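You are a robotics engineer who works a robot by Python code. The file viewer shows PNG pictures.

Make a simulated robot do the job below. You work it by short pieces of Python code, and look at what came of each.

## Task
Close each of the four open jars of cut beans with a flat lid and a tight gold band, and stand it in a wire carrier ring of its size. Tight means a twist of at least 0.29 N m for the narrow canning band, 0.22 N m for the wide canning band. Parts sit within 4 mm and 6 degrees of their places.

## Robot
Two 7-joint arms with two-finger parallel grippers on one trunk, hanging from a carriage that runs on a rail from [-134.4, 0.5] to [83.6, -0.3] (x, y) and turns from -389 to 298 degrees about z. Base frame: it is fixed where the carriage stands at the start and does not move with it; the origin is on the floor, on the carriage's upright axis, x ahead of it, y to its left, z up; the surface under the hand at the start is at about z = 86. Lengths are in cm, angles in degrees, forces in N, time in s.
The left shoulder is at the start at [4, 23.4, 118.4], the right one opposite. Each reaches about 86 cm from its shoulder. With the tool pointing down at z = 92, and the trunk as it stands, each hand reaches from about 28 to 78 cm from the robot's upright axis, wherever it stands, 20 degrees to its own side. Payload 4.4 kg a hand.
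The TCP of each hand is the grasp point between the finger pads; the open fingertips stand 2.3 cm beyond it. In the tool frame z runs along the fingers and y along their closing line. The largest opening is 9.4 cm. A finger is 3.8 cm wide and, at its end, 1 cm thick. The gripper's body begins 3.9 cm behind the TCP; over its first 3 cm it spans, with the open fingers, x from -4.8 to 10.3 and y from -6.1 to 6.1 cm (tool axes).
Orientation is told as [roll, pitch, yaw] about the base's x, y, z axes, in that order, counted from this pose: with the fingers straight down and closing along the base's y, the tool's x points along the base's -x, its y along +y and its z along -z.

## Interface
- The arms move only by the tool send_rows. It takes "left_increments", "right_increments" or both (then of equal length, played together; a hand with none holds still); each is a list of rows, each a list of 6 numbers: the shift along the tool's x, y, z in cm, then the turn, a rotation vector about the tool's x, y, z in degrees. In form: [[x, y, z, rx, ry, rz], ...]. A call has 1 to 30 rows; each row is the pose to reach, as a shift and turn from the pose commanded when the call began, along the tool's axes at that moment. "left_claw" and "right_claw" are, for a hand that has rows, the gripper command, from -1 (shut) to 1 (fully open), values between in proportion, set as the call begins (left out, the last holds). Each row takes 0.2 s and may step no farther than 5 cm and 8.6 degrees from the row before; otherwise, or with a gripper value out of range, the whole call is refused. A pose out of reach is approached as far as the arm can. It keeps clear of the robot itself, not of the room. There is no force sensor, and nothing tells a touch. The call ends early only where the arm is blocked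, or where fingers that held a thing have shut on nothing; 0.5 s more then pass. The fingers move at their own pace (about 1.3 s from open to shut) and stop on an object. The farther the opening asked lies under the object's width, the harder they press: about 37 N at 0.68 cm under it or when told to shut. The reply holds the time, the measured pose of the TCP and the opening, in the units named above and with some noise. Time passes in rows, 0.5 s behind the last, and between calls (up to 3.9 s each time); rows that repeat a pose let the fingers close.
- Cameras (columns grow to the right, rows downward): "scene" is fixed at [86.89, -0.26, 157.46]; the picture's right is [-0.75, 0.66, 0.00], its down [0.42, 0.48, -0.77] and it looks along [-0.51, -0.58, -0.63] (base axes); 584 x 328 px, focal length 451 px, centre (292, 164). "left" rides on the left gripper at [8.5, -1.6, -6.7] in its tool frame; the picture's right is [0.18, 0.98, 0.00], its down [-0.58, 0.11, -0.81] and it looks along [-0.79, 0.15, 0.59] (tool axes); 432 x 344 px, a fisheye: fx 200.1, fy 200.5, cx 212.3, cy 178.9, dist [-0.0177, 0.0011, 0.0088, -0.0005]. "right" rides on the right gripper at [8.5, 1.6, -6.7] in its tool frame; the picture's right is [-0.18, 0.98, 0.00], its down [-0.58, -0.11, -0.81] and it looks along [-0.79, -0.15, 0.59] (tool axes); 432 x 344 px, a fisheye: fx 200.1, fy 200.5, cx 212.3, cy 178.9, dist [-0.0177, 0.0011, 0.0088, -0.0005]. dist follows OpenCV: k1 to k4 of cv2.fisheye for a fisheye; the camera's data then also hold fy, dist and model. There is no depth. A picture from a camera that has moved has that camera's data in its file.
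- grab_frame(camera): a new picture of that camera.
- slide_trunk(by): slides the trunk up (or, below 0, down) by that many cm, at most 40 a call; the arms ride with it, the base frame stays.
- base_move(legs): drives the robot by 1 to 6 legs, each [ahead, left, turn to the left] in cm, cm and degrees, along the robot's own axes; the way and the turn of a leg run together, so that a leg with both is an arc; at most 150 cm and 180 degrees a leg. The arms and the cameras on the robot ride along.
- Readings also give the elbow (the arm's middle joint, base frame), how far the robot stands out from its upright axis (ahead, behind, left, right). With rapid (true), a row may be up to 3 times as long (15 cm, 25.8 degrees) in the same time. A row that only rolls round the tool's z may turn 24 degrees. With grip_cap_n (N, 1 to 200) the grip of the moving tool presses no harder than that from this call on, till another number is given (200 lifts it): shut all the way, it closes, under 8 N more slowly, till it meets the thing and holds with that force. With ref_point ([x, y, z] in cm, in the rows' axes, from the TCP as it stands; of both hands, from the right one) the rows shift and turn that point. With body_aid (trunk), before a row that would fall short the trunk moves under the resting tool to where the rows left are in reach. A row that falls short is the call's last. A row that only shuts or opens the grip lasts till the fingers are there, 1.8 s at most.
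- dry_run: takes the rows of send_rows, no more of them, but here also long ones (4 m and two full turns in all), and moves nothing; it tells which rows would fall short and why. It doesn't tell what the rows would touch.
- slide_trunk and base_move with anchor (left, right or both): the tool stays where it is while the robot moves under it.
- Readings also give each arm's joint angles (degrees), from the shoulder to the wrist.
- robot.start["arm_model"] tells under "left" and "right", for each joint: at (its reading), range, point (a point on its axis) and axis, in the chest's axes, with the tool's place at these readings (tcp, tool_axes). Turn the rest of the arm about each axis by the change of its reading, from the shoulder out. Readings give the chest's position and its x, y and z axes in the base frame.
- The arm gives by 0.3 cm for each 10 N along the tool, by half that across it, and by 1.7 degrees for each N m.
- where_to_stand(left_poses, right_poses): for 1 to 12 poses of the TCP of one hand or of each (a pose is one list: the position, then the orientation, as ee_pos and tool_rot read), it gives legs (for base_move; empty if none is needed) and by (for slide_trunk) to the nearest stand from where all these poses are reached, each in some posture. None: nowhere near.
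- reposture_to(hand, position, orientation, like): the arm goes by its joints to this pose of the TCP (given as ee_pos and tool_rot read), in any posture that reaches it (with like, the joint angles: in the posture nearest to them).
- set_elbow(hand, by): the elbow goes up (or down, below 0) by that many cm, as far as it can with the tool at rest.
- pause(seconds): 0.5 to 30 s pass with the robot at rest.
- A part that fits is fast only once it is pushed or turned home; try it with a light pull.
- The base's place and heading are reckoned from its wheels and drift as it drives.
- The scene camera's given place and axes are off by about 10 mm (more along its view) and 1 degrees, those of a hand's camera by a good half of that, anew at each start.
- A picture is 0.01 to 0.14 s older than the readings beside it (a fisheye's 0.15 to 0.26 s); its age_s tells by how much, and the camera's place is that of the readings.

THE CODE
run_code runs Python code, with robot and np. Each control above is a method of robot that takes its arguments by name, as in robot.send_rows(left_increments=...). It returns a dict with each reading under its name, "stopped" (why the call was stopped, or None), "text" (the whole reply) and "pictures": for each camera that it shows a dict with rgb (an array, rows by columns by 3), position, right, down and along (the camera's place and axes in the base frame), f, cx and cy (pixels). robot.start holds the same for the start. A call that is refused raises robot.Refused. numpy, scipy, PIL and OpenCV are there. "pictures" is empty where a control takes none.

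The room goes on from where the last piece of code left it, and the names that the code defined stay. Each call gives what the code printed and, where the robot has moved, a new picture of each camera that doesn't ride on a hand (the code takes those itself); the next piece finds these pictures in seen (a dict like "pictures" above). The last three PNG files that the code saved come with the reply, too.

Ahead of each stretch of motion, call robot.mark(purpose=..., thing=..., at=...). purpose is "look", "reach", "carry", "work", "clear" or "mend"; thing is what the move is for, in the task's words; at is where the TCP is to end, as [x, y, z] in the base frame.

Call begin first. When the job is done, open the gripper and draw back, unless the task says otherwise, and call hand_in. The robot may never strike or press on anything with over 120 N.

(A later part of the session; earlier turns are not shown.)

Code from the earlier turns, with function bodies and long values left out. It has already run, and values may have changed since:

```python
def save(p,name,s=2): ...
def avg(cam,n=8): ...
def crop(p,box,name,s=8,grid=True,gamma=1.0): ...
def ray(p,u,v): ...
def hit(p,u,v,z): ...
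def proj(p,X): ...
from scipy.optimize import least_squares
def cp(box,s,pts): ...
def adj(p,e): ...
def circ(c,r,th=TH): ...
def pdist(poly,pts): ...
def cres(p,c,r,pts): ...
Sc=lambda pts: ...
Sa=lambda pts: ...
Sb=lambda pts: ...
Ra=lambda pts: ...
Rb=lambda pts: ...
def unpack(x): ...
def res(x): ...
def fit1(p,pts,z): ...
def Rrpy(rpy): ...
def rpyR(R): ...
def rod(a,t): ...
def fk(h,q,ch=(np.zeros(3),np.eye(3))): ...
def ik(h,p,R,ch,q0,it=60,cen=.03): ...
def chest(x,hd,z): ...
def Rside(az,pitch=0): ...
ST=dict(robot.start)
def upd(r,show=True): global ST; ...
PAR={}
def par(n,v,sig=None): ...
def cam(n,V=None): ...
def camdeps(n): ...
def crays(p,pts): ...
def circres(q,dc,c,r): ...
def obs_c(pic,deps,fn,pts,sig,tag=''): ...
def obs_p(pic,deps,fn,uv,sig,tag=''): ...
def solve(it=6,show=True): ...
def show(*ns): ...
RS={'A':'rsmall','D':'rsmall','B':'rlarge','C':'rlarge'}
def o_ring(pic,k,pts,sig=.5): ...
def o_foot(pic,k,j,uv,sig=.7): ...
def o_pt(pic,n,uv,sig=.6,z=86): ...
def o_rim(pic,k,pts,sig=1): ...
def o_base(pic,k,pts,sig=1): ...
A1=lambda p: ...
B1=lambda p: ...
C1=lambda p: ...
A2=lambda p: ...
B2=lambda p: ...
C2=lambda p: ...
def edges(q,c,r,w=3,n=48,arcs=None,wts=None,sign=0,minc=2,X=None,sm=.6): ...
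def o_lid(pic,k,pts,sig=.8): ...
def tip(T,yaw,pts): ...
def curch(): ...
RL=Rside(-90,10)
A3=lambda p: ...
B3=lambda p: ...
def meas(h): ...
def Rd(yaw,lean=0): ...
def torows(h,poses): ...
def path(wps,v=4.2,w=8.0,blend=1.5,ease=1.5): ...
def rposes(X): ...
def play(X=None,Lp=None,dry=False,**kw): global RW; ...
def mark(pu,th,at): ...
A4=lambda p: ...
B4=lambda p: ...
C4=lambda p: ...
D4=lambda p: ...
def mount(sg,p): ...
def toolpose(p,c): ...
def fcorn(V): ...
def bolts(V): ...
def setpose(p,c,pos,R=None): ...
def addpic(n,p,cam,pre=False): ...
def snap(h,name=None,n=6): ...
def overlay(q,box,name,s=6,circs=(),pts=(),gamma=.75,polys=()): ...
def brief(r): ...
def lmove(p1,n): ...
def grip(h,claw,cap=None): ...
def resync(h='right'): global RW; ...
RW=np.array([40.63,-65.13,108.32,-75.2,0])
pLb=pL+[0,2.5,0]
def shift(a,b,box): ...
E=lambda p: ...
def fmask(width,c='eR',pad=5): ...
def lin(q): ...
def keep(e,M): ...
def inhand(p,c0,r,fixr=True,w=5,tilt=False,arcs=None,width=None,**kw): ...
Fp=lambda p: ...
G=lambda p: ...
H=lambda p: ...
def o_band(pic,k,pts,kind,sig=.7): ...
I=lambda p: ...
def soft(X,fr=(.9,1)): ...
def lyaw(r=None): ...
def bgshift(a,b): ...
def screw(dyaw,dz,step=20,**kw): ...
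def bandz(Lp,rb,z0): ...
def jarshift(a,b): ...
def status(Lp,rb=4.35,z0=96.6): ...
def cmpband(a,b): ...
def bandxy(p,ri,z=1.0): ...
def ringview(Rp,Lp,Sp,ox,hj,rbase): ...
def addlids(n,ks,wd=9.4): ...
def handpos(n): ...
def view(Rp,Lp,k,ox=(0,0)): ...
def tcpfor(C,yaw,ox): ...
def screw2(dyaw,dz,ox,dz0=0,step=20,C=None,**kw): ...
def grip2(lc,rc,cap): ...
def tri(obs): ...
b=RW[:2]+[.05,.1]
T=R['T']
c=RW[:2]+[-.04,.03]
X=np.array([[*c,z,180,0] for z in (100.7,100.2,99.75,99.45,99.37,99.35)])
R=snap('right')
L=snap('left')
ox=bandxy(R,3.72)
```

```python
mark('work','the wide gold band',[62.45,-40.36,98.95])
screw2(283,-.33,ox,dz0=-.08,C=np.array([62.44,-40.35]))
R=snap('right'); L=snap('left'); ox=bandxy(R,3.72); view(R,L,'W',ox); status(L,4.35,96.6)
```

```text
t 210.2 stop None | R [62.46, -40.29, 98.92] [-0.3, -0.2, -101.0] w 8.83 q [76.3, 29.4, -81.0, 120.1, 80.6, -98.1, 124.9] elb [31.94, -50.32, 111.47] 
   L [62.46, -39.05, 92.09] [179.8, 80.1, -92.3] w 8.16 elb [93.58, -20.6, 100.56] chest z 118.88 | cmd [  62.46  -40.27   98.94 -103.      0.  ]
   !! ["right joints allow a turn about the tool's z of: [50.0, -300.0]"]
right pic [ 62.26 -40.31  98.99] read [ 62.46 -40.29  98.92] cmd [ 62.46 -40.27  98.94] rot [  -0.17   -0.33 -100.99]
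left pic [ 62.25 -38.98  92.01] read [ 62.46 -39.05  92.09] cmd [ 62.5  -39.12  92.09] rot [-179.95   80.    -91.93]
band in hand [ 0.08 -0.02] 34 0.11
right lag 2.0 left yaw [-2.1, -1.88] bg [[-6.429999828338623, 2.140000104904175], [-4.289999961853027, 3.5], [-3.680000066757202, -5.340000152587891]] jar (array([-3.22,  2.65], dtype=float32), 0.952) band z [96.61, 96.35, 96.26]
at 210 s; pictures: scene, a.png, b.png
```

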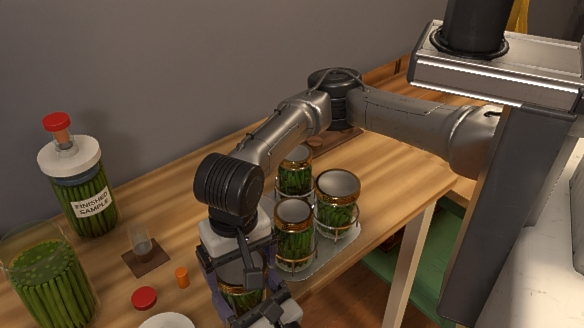

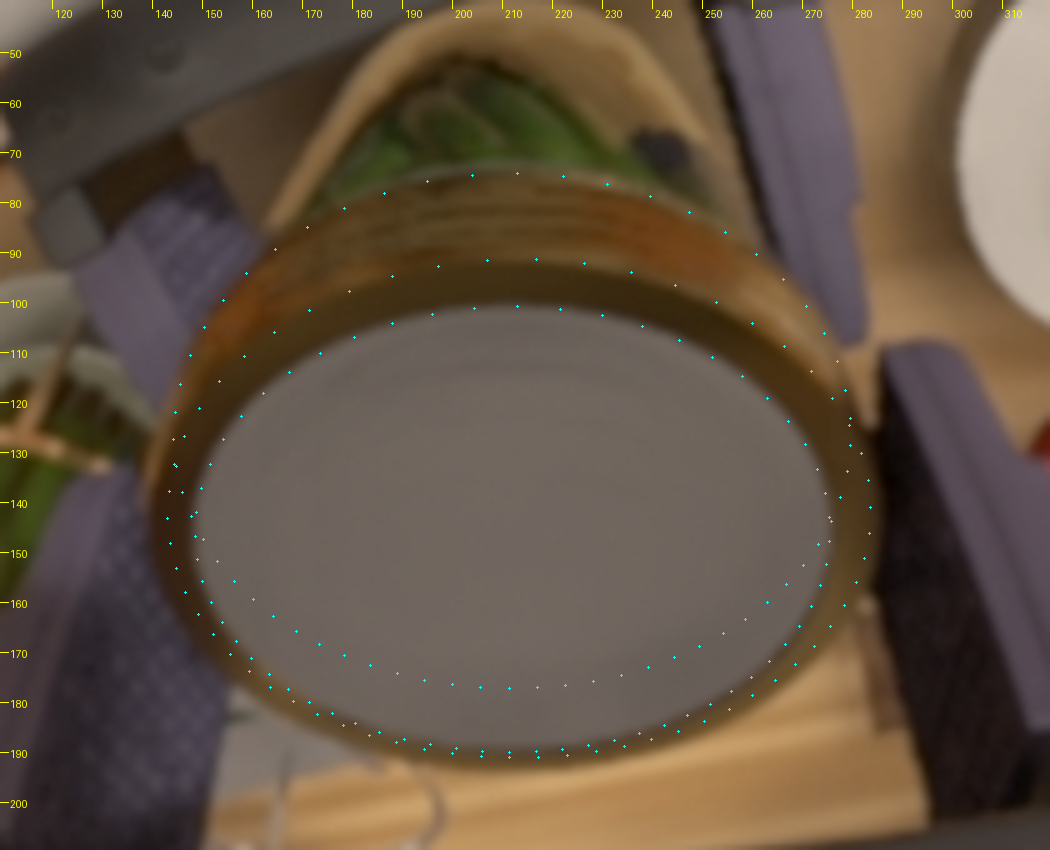

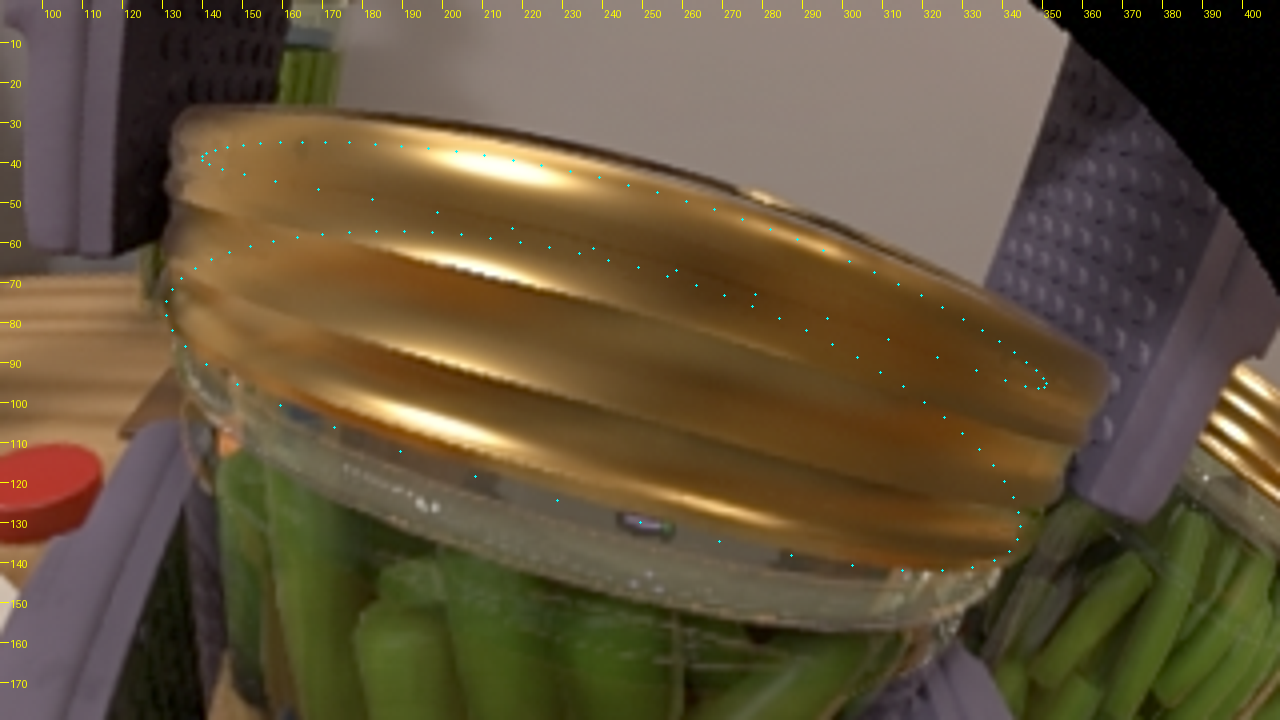

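```python
B=PAR['ringB']-[.07,.08]; zj=RW[2]
mark('carry','the closed wide jar',[*B,zj+.2])
grip2(1,-1,200)
R=snap('right'); ox=bandxy(R,3.72)
yw=-125; c=tcpfor(B,yw,ox); p0=RW.copy()
X=soft(path([p0,[*p0[:2],zj+6,p0[3],0],[p0[0],p0[1]-1,zj+9.9,p0[3],0],[59.5,-52,zj+9.9,-115,0],[*(c+[.7,0]),zj+9.7,yw,0],[*c,zj+8,yw,0],[*c,zj+6.6,yw,0]],v=3.2,ease=2,blend=1.2),(1,))
X=np.r_[X,[[*c,zj+6.27,yw,0],[*c,zj+6.2,yw,0]]]; n=len(X); print(X.round(1))
play(X,lmove(pLb,6)+[(pLb,RL)]*(n-6))
R=snap('right'); L=snap('left'); S=avg('scene',6); ox=bandxy(R,3.72)
T=R['T']; print('jar bottom',T[0]+T[1]@[ox[0],0,zj-86],PAR['ringB'])
ringview(R,L,S,ox,zj-86,3.6)
```

```text
t 211.3 stop None | R [62.58, -40.21, 98.96] [-0.1, 0.2, -103.1] w 8.81 q [76.1, 29.4, -80.7, 119.9, 80.8, -98.0, 126.7] elb [31.67, -50.36, 111.31] 
   L [62.6, -39.11, 92.1] [179.9, 80.1, -90.1] w 9.41 elb [93.39, -20.82, 100.17] chest z 118.88 | cmd [  62.46  -40.27   98.94 -103.      0.  ]
   !! ["right joints allow a turn about the tool's z of: [50.0, -300.0]"]
right pic [ 62.41 -40.16  99.02] read [ 62.58 -40.21  98.96] cmd [ 62.46 -40.27  98.94] rot [  -0.13    0.16 -103.01]
band in hand [ 0.1  -0.01] 34 0.1
[[  62.5  -40.3   99.7 -103.     0. ]
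 [  62.5  -40.3  101.9 -103.     0. ]
 [  62.5  -40.4  104.9 -103.     0. ]
 [  62.4  -41.1  107.8 -103.2    0. ]
 [  61.8  -43.6  108.8 -105.7    0. ]
 [  61.   -46.5  108.8 -108.9    0. ]
 [  60.2  -49.4  108.8 -112.1    0. ]
 [  58.8  -51.9  108.8 -115.5    0. ]
 [  56.   -52.8  108.8 -118.7    0. ]
 [  53.1  -53.5  108.7 -121.7    0. ]
 [  50.3  -54.2  108.2 -124.5    0. ]
 [  49.3  -54.3  106.3 -125.     0. ]
 [  49.2  -54.3  105.5 -125.     0. ]
 [  49.2  -54.3  105.2 -125.     0. ]
 [  49.2  -54.3  105.1 -125.     0. ]]
t 214.5 stop None | R [49.36, -54.25, 105.1] [0.1, -0.3, -125.1] w 8.81 q [86.4, 52.3, -80.9, 112.7, 90.1, -96.7, 119.9] elb [17.32, -48.42, 117.57] 
   L [62.52, -36.68, 91.99] [179.9, 80.1, -90.1] w 9.41 elb [93.63, -20.47, 99.47] chest z 118.73 | cmd [  49.25  -54.3   105.14 -125.      0.  ]
   !! ["right joints allow a turn about the tool's z of: [50.0, -290.0]"]
right pic [ 49.23 -54.24 105.  ] read [ 49.36 -54.25 105.1 ] cmd [ 49.25 -54.3  105.14] rot [   0.16   -0.18 -124.94]
left pic [ 62.4  -36.58  91.86] read [ 62.52 -36.68  91.99] cmd [ 62.5  -36.62  92.09] rot [-179.8    80.08  -89.79]
band in hand [ 0.1  -0.01] 34 0.1
jar bottom [ 49.349832   -54.23814731  92.14956622] [ 49.37218549 -54.13679095]
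at 215 s; pictures: scene, a.png, b.png, c.png
```

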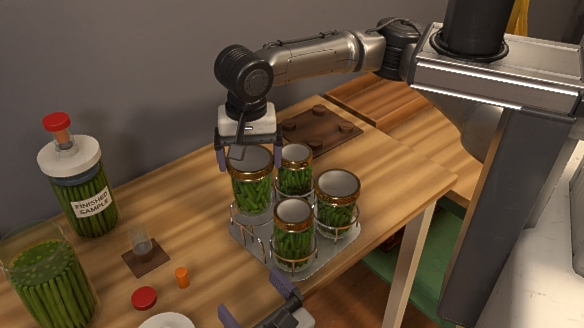

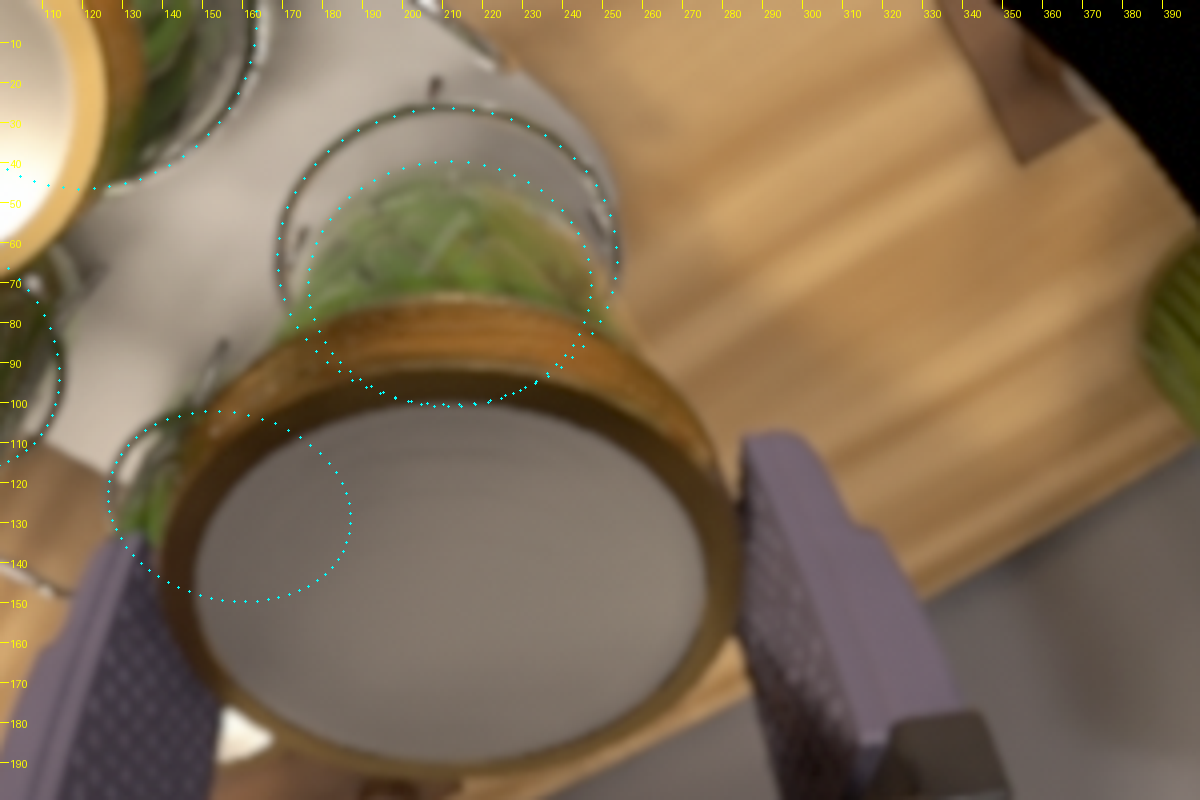

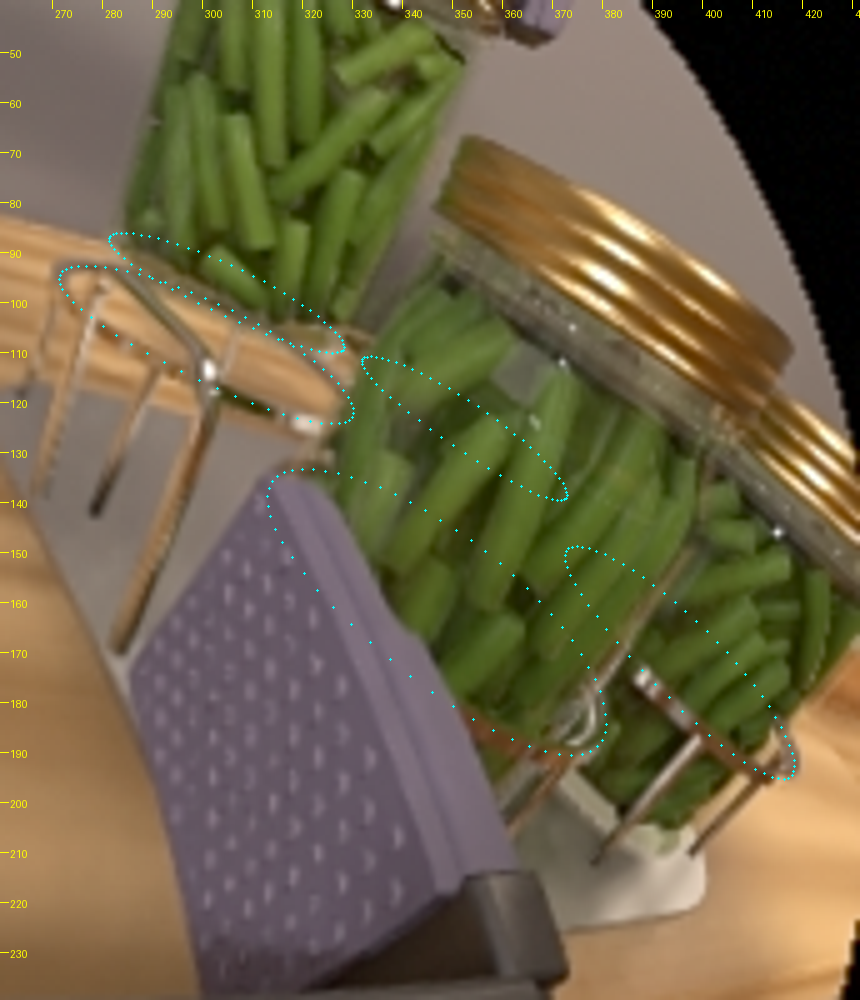

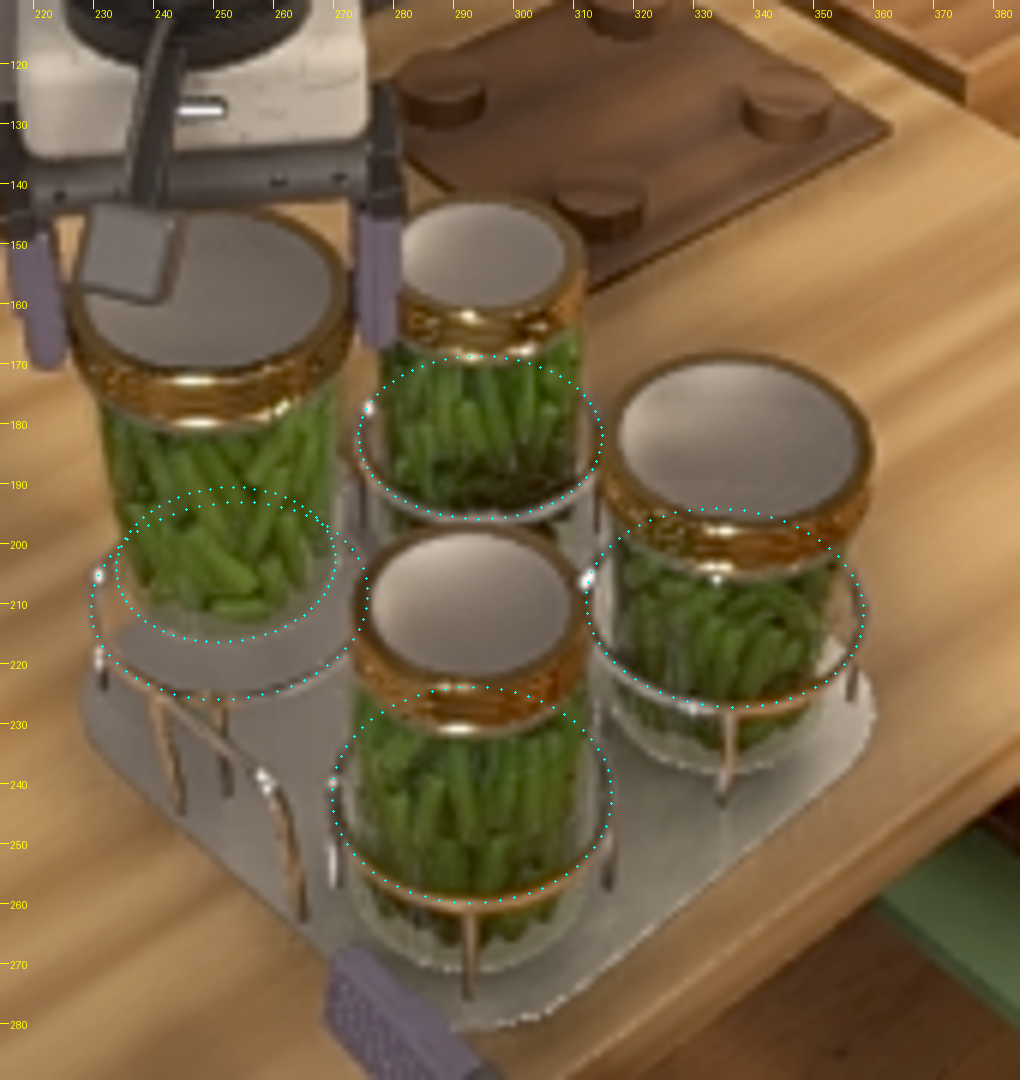

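```python
c=RW[:2]+[.02,.1]
X=np.array([[*c,zj+.2+dz,yw,0] for dz in (5.3,4.1,2.7,1.5,.7,.25,.05,0)])
play(X)
R=snap('right'); L=snap('left'); S=avg('scene',6); ox=bandxy(R,3.72)
T=R['T']; print('jar bottom',T[0]+T[1]@[ox[0],0,zj-86],PAR['ringB'])
ringview(R,L,S,ox,zj-86,3.6)
```

```text
t 216.4 stop None | R [49.37, -54.1, 99.34] [-0.1, 0.0, -125.0] w 8.81 q [81.6, 52.4, -84.3, 112.6, 84.9, -91.1, 119.6] elb [17.27, -48.21, 115.58] 
   L [62.54, -36.72, 91.99] [179.9, 80.1, -90.1] w 9.41 elb [93.4, -20.04, 99.35] chest z 118.71 | cmd [  49.27  -54.2    99.14 -125.      0.  ]
   !! ["right joints allow a turn about the tool's z of: [50.0, -290.0]"]
right pic [ 49.35 -54.18  99.41] read [ 49.37 -54.1   99.34] cmd [ 49.27 -54.2   99.14] rot [  -0.07    0.03 -124.94]
left pic [ 62.42 -36.63  91.86] read [ 62.54 -36.72  91.99] cmd [ 62.5  -36.62  92.09] rot [-179.77   80.06  -89.77]
band in hand [ 0.09 -0.01] 34 0.1
jar bottom [ 49.36875185 -54.06766455  86.42722774] [ 49.37218549 -54.13679095]
at 216 s; pictures: scene, a.png, b.png, c.png
```

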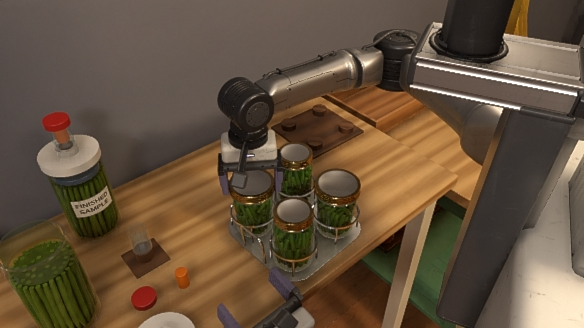

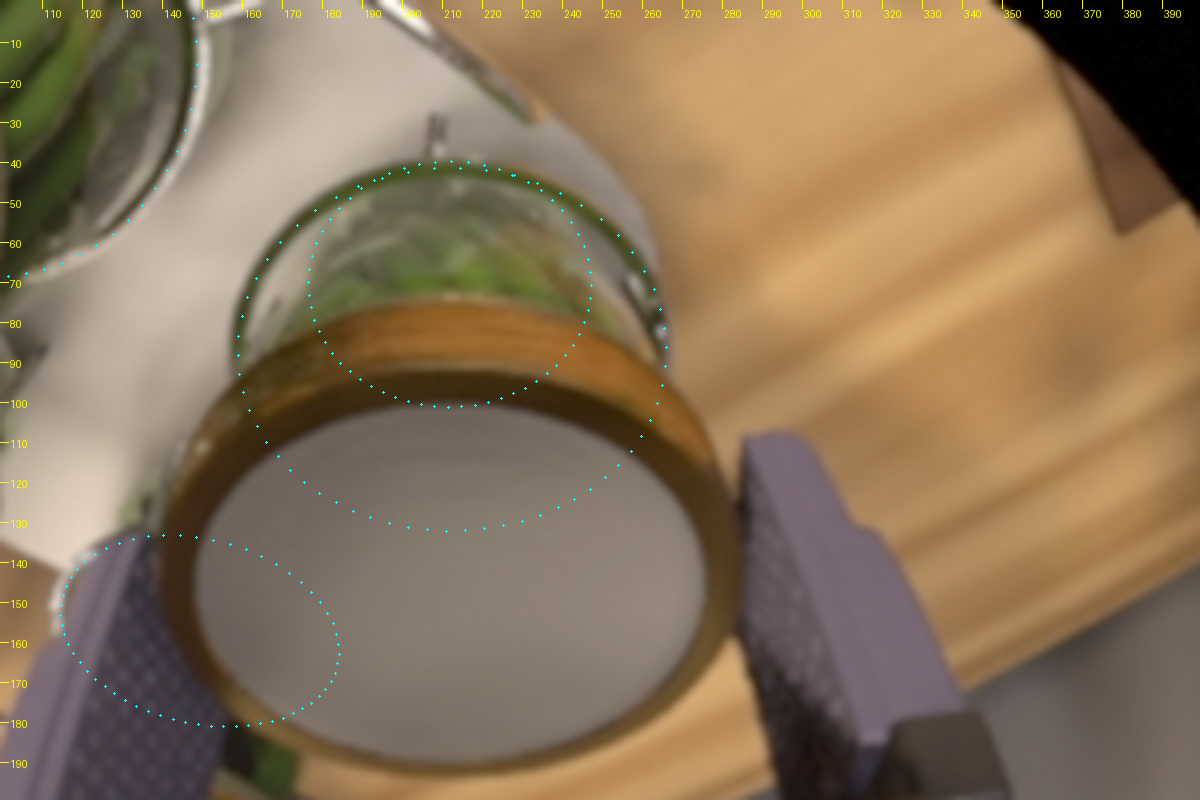

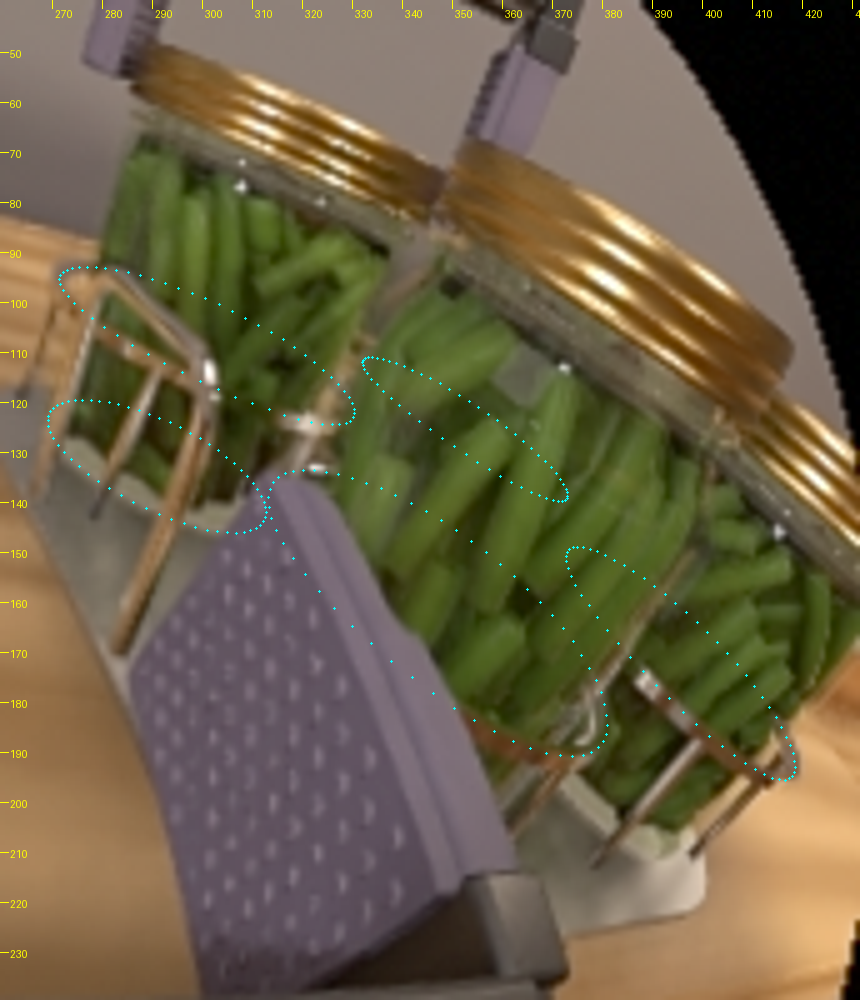

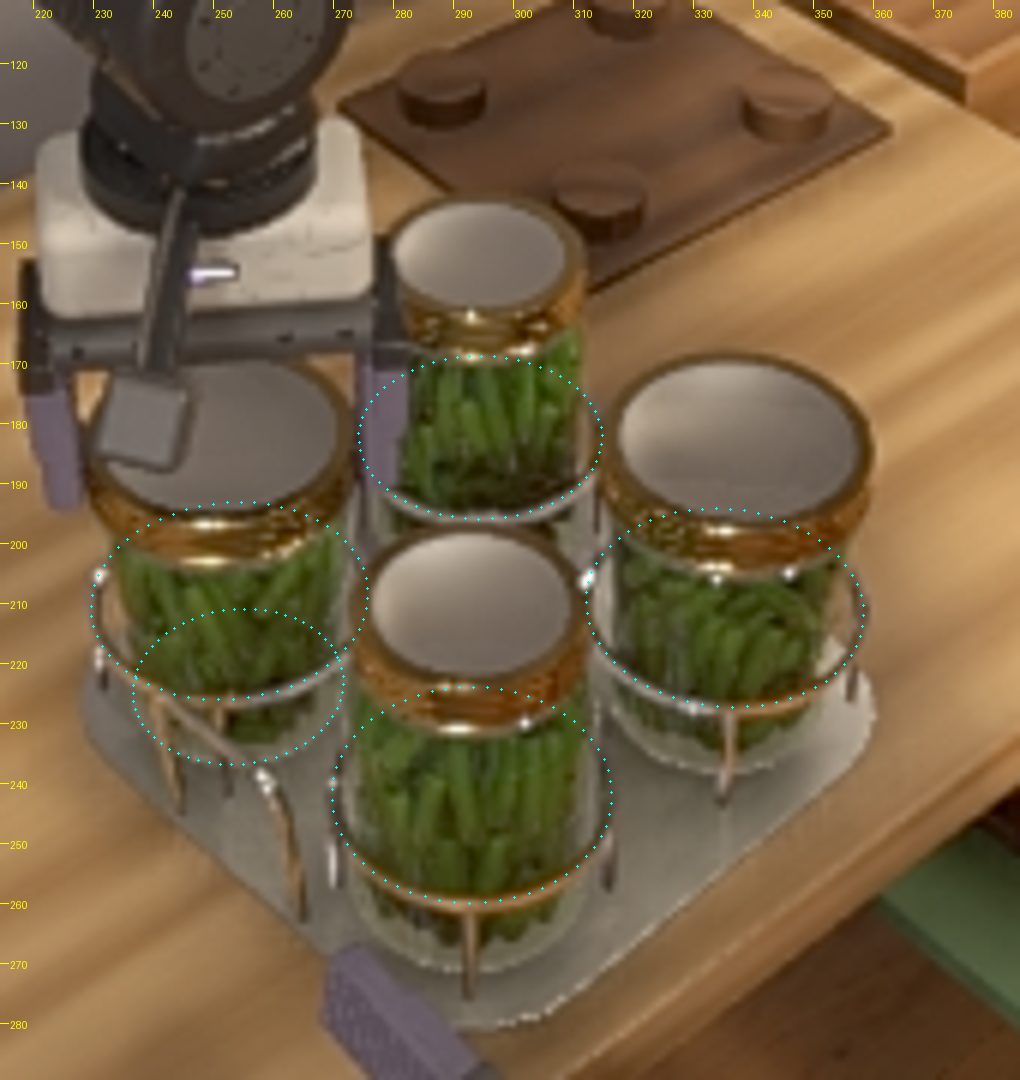

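```python
X=soft(path([RW,[*c,104,yw,0],[*(c+[-1,2]),110,yw,0],[44,-49,116,yw,0]],v=3.6,ease=2),(.9,1)); n=len(X)
pLe=pLb+[5,2.5,5]
Lp=lmove(pLe,n)
print(X.round(1)); play(X,Lp,dry=True)
```

```text
[[  49.3  -54.2   99.9 -125.     0. ]
 [  49.3  -54.2  102.3 -125.     0. ]
 [  49.   -53.7  105.5 -125.     0. ]
 [  48.5  -52.7  108.5 -125.     0. ]
 [  47.4  -51.5  111.2 -125.     0. ]
 [  45.7  -50.3  113.6 -125.     0. ]
 [  44.4  -49.3  115.4 -125.     0. ]
 [  44.   -49.   115.9 -125.     0. ]
 [  44.   -49.   116.  -125.     0. ]]
every row is in reach
at 216 s; pictures: scene
```

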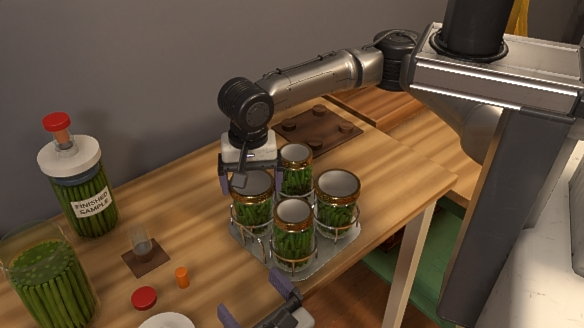

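```python
mark('clear','the closed jars in the carrier',X[-1])
grip('right',1)
play(X,Lp)
R=snap('right'); L=snap('left'); S=avg('scene',8)
cs=[([*PAR['ring'+k],PAR['zr'][0]],PAR[RS[k]][0]) for k in 'ABCD']
tops=[([*PAR['ring'+k],98.3 if k in 'BC' else 99.15],3.72 if k in 'BC' else 2.86) for k in 'ABCD']
overlay(adj(R,PAR['eR']),(110,0,350,150),'a.png',5,tops)
crop(L,(200,40,432,280),'b.png',4)
overlay(adj(S,PAR['eS']),(215,125,385,290),'c.png',6,cs+tops)
```

```text
t 217.2 stop None | R [49.48, -54.22, 99.0] [-0.1, 0.0, -125.0] w 9.39 q [81.3, 52.4, -84.4, 112.5, 84.6, -90.9, 119.6] elb [17.34, -48.22, 114.98] 
   L [62.53, -36.71, 91.98] [179.9, 80.1, -90.1] w 9.41 elb [93.4, -20.04, 99.35] chest z 118.69 | cmd [  49.27  -54.2    99.14 -125.      0.  ]
   !! ["right joints allow a turn about the tool's z of: [50.0, -290.0]"]
t 219.3 stop None | R [44.09, -49.03, 116.03] [-0.1, 0.0, -125.0] w 9.39 q [96.8, 59.4, -74.1, 121.9, 105.0, -106.5, 124.9] elb [12.76, -45.97, 122.44] 
   L [67.58, -34.15, 97.14] [179.7, 80.1, -90.3] w 9.41 elb [99.35, -16.62, 102.18] chest z 118.81 | cmd [  44.  -49.  116. -125.    0.]
   !! ["right joints allow a turn about the tool's z of: [50.0, -300.0]"]
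right pic [ 43.91 -48.92 116.02] read [ 44.09 -49.03 116.03] cmd [ 44. -49. 116.] rot [  -0.04    0.04 -124.94]
left pic [ 67.44 -33.97  96.9 ] read [ 67.58 -34.15  97.14] cmd [ 67.5  -34.12  97.09] rot [-179.5    80.19  -89.48]
at 219 s; pictures: scene, a.png, b.png, c.png
```

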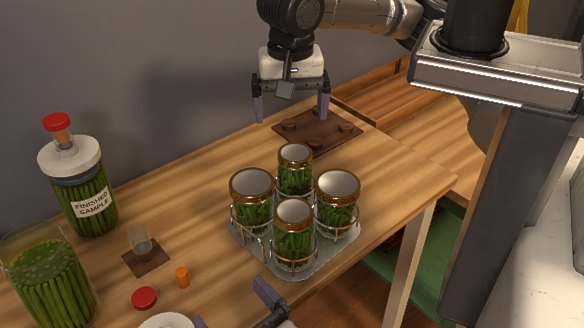

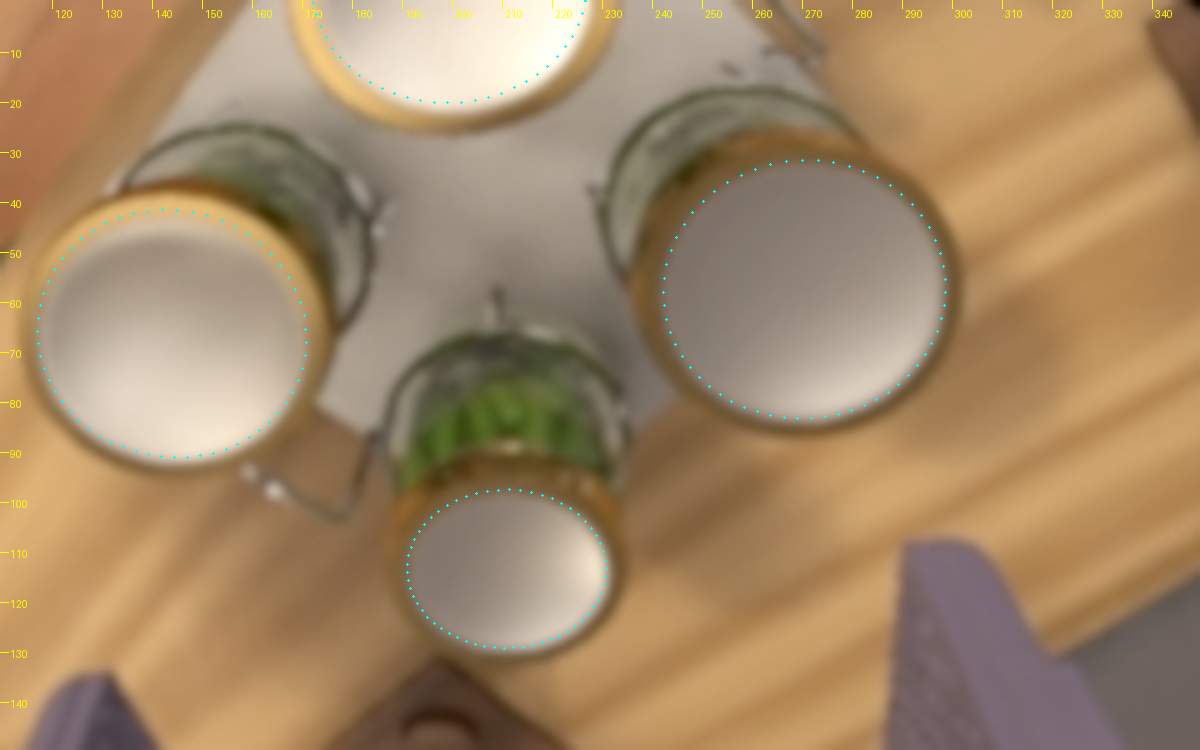

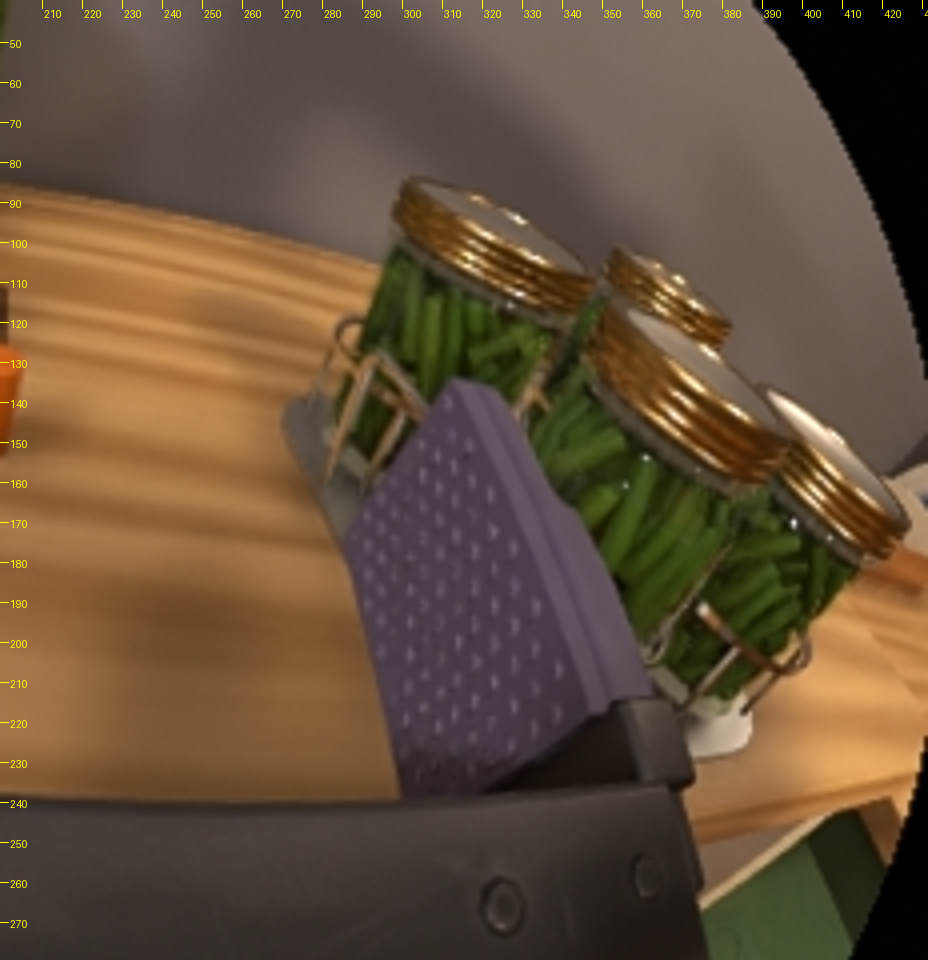

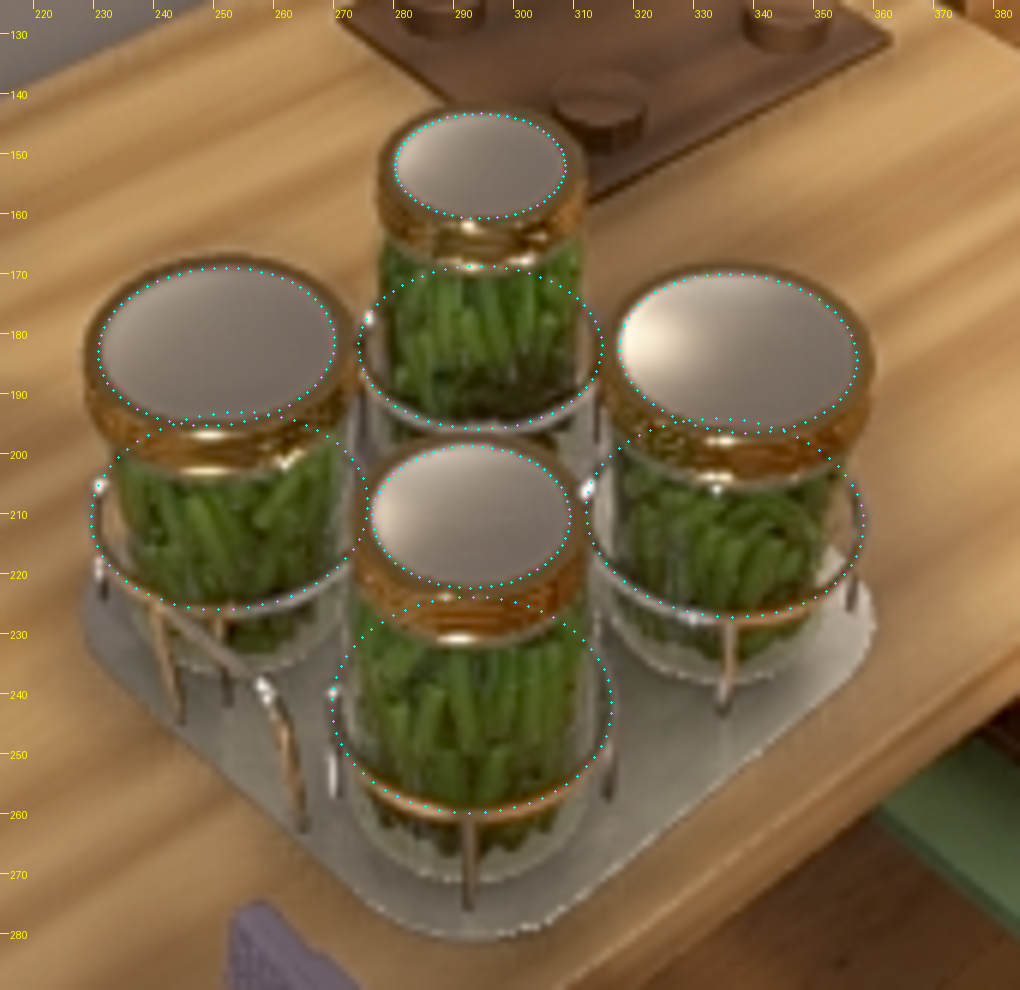

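```python
from PIL import Image
a=robot.start['pictures']['scene']['rgb']; b_=S['rgb']
Image.fromarray(np.vstack([a,b_]).astype(np.uint8)).resize((1168,1312),Image.BICUBIC).save('a.png')
qS=adj(S,PAR['eS'])
for k in 'ABCD':
    z,r=(98.3,3.72) if k in 'BC' else (99.15,2.86)
    e=edges(qS,[*PAR['ring'+k],z],r,2,48,wts=[-.3,0,1],sign=-1,minc=1)
    s_=least_squares(lambda y:cres(qS,[*y[:2],z],y[2],e),np.r_[PAR['ring'+k],r],loss='soft_l1',f_scale=.5)
    print(k,(s_.x[:2]-PAR['ring'+k]).round(2),s_.x[2].round(2),len(e))
```

```text
A [-0.01 -0.05] 2.86 46
B [-0.12 -0.02] 3.71 46
C [-0.05 -0.07] 3.71 46
D [-0.03 -0.08] 2.87 48
at 219 s; pictures: a.png
```

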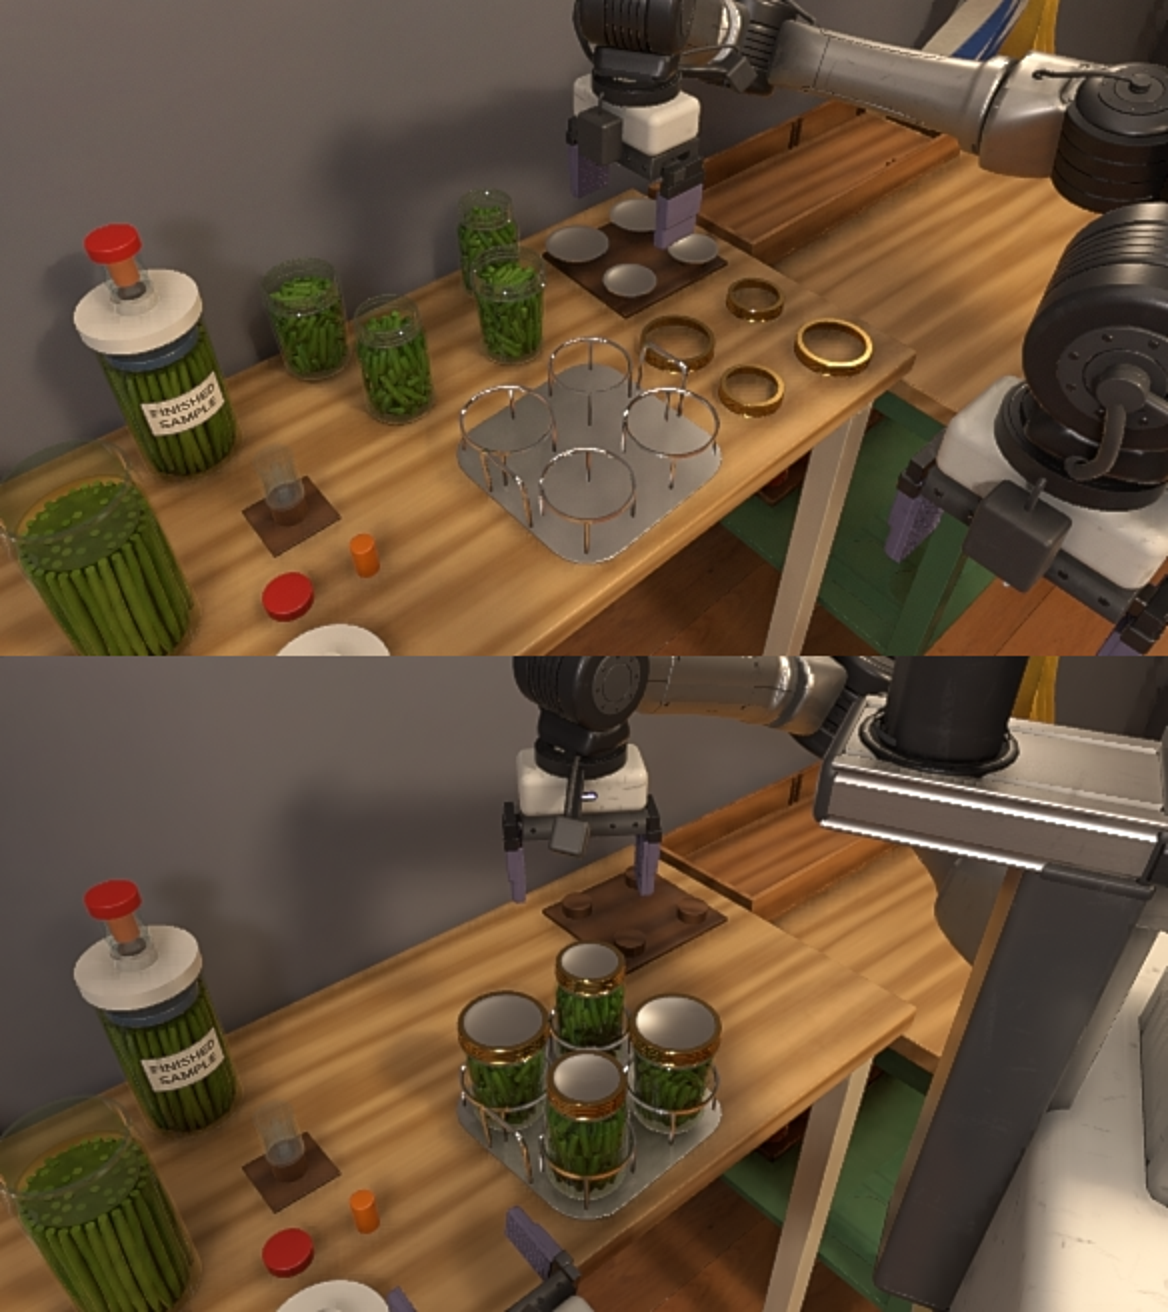

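Request:
hand_in()

```text
Handed in.
```

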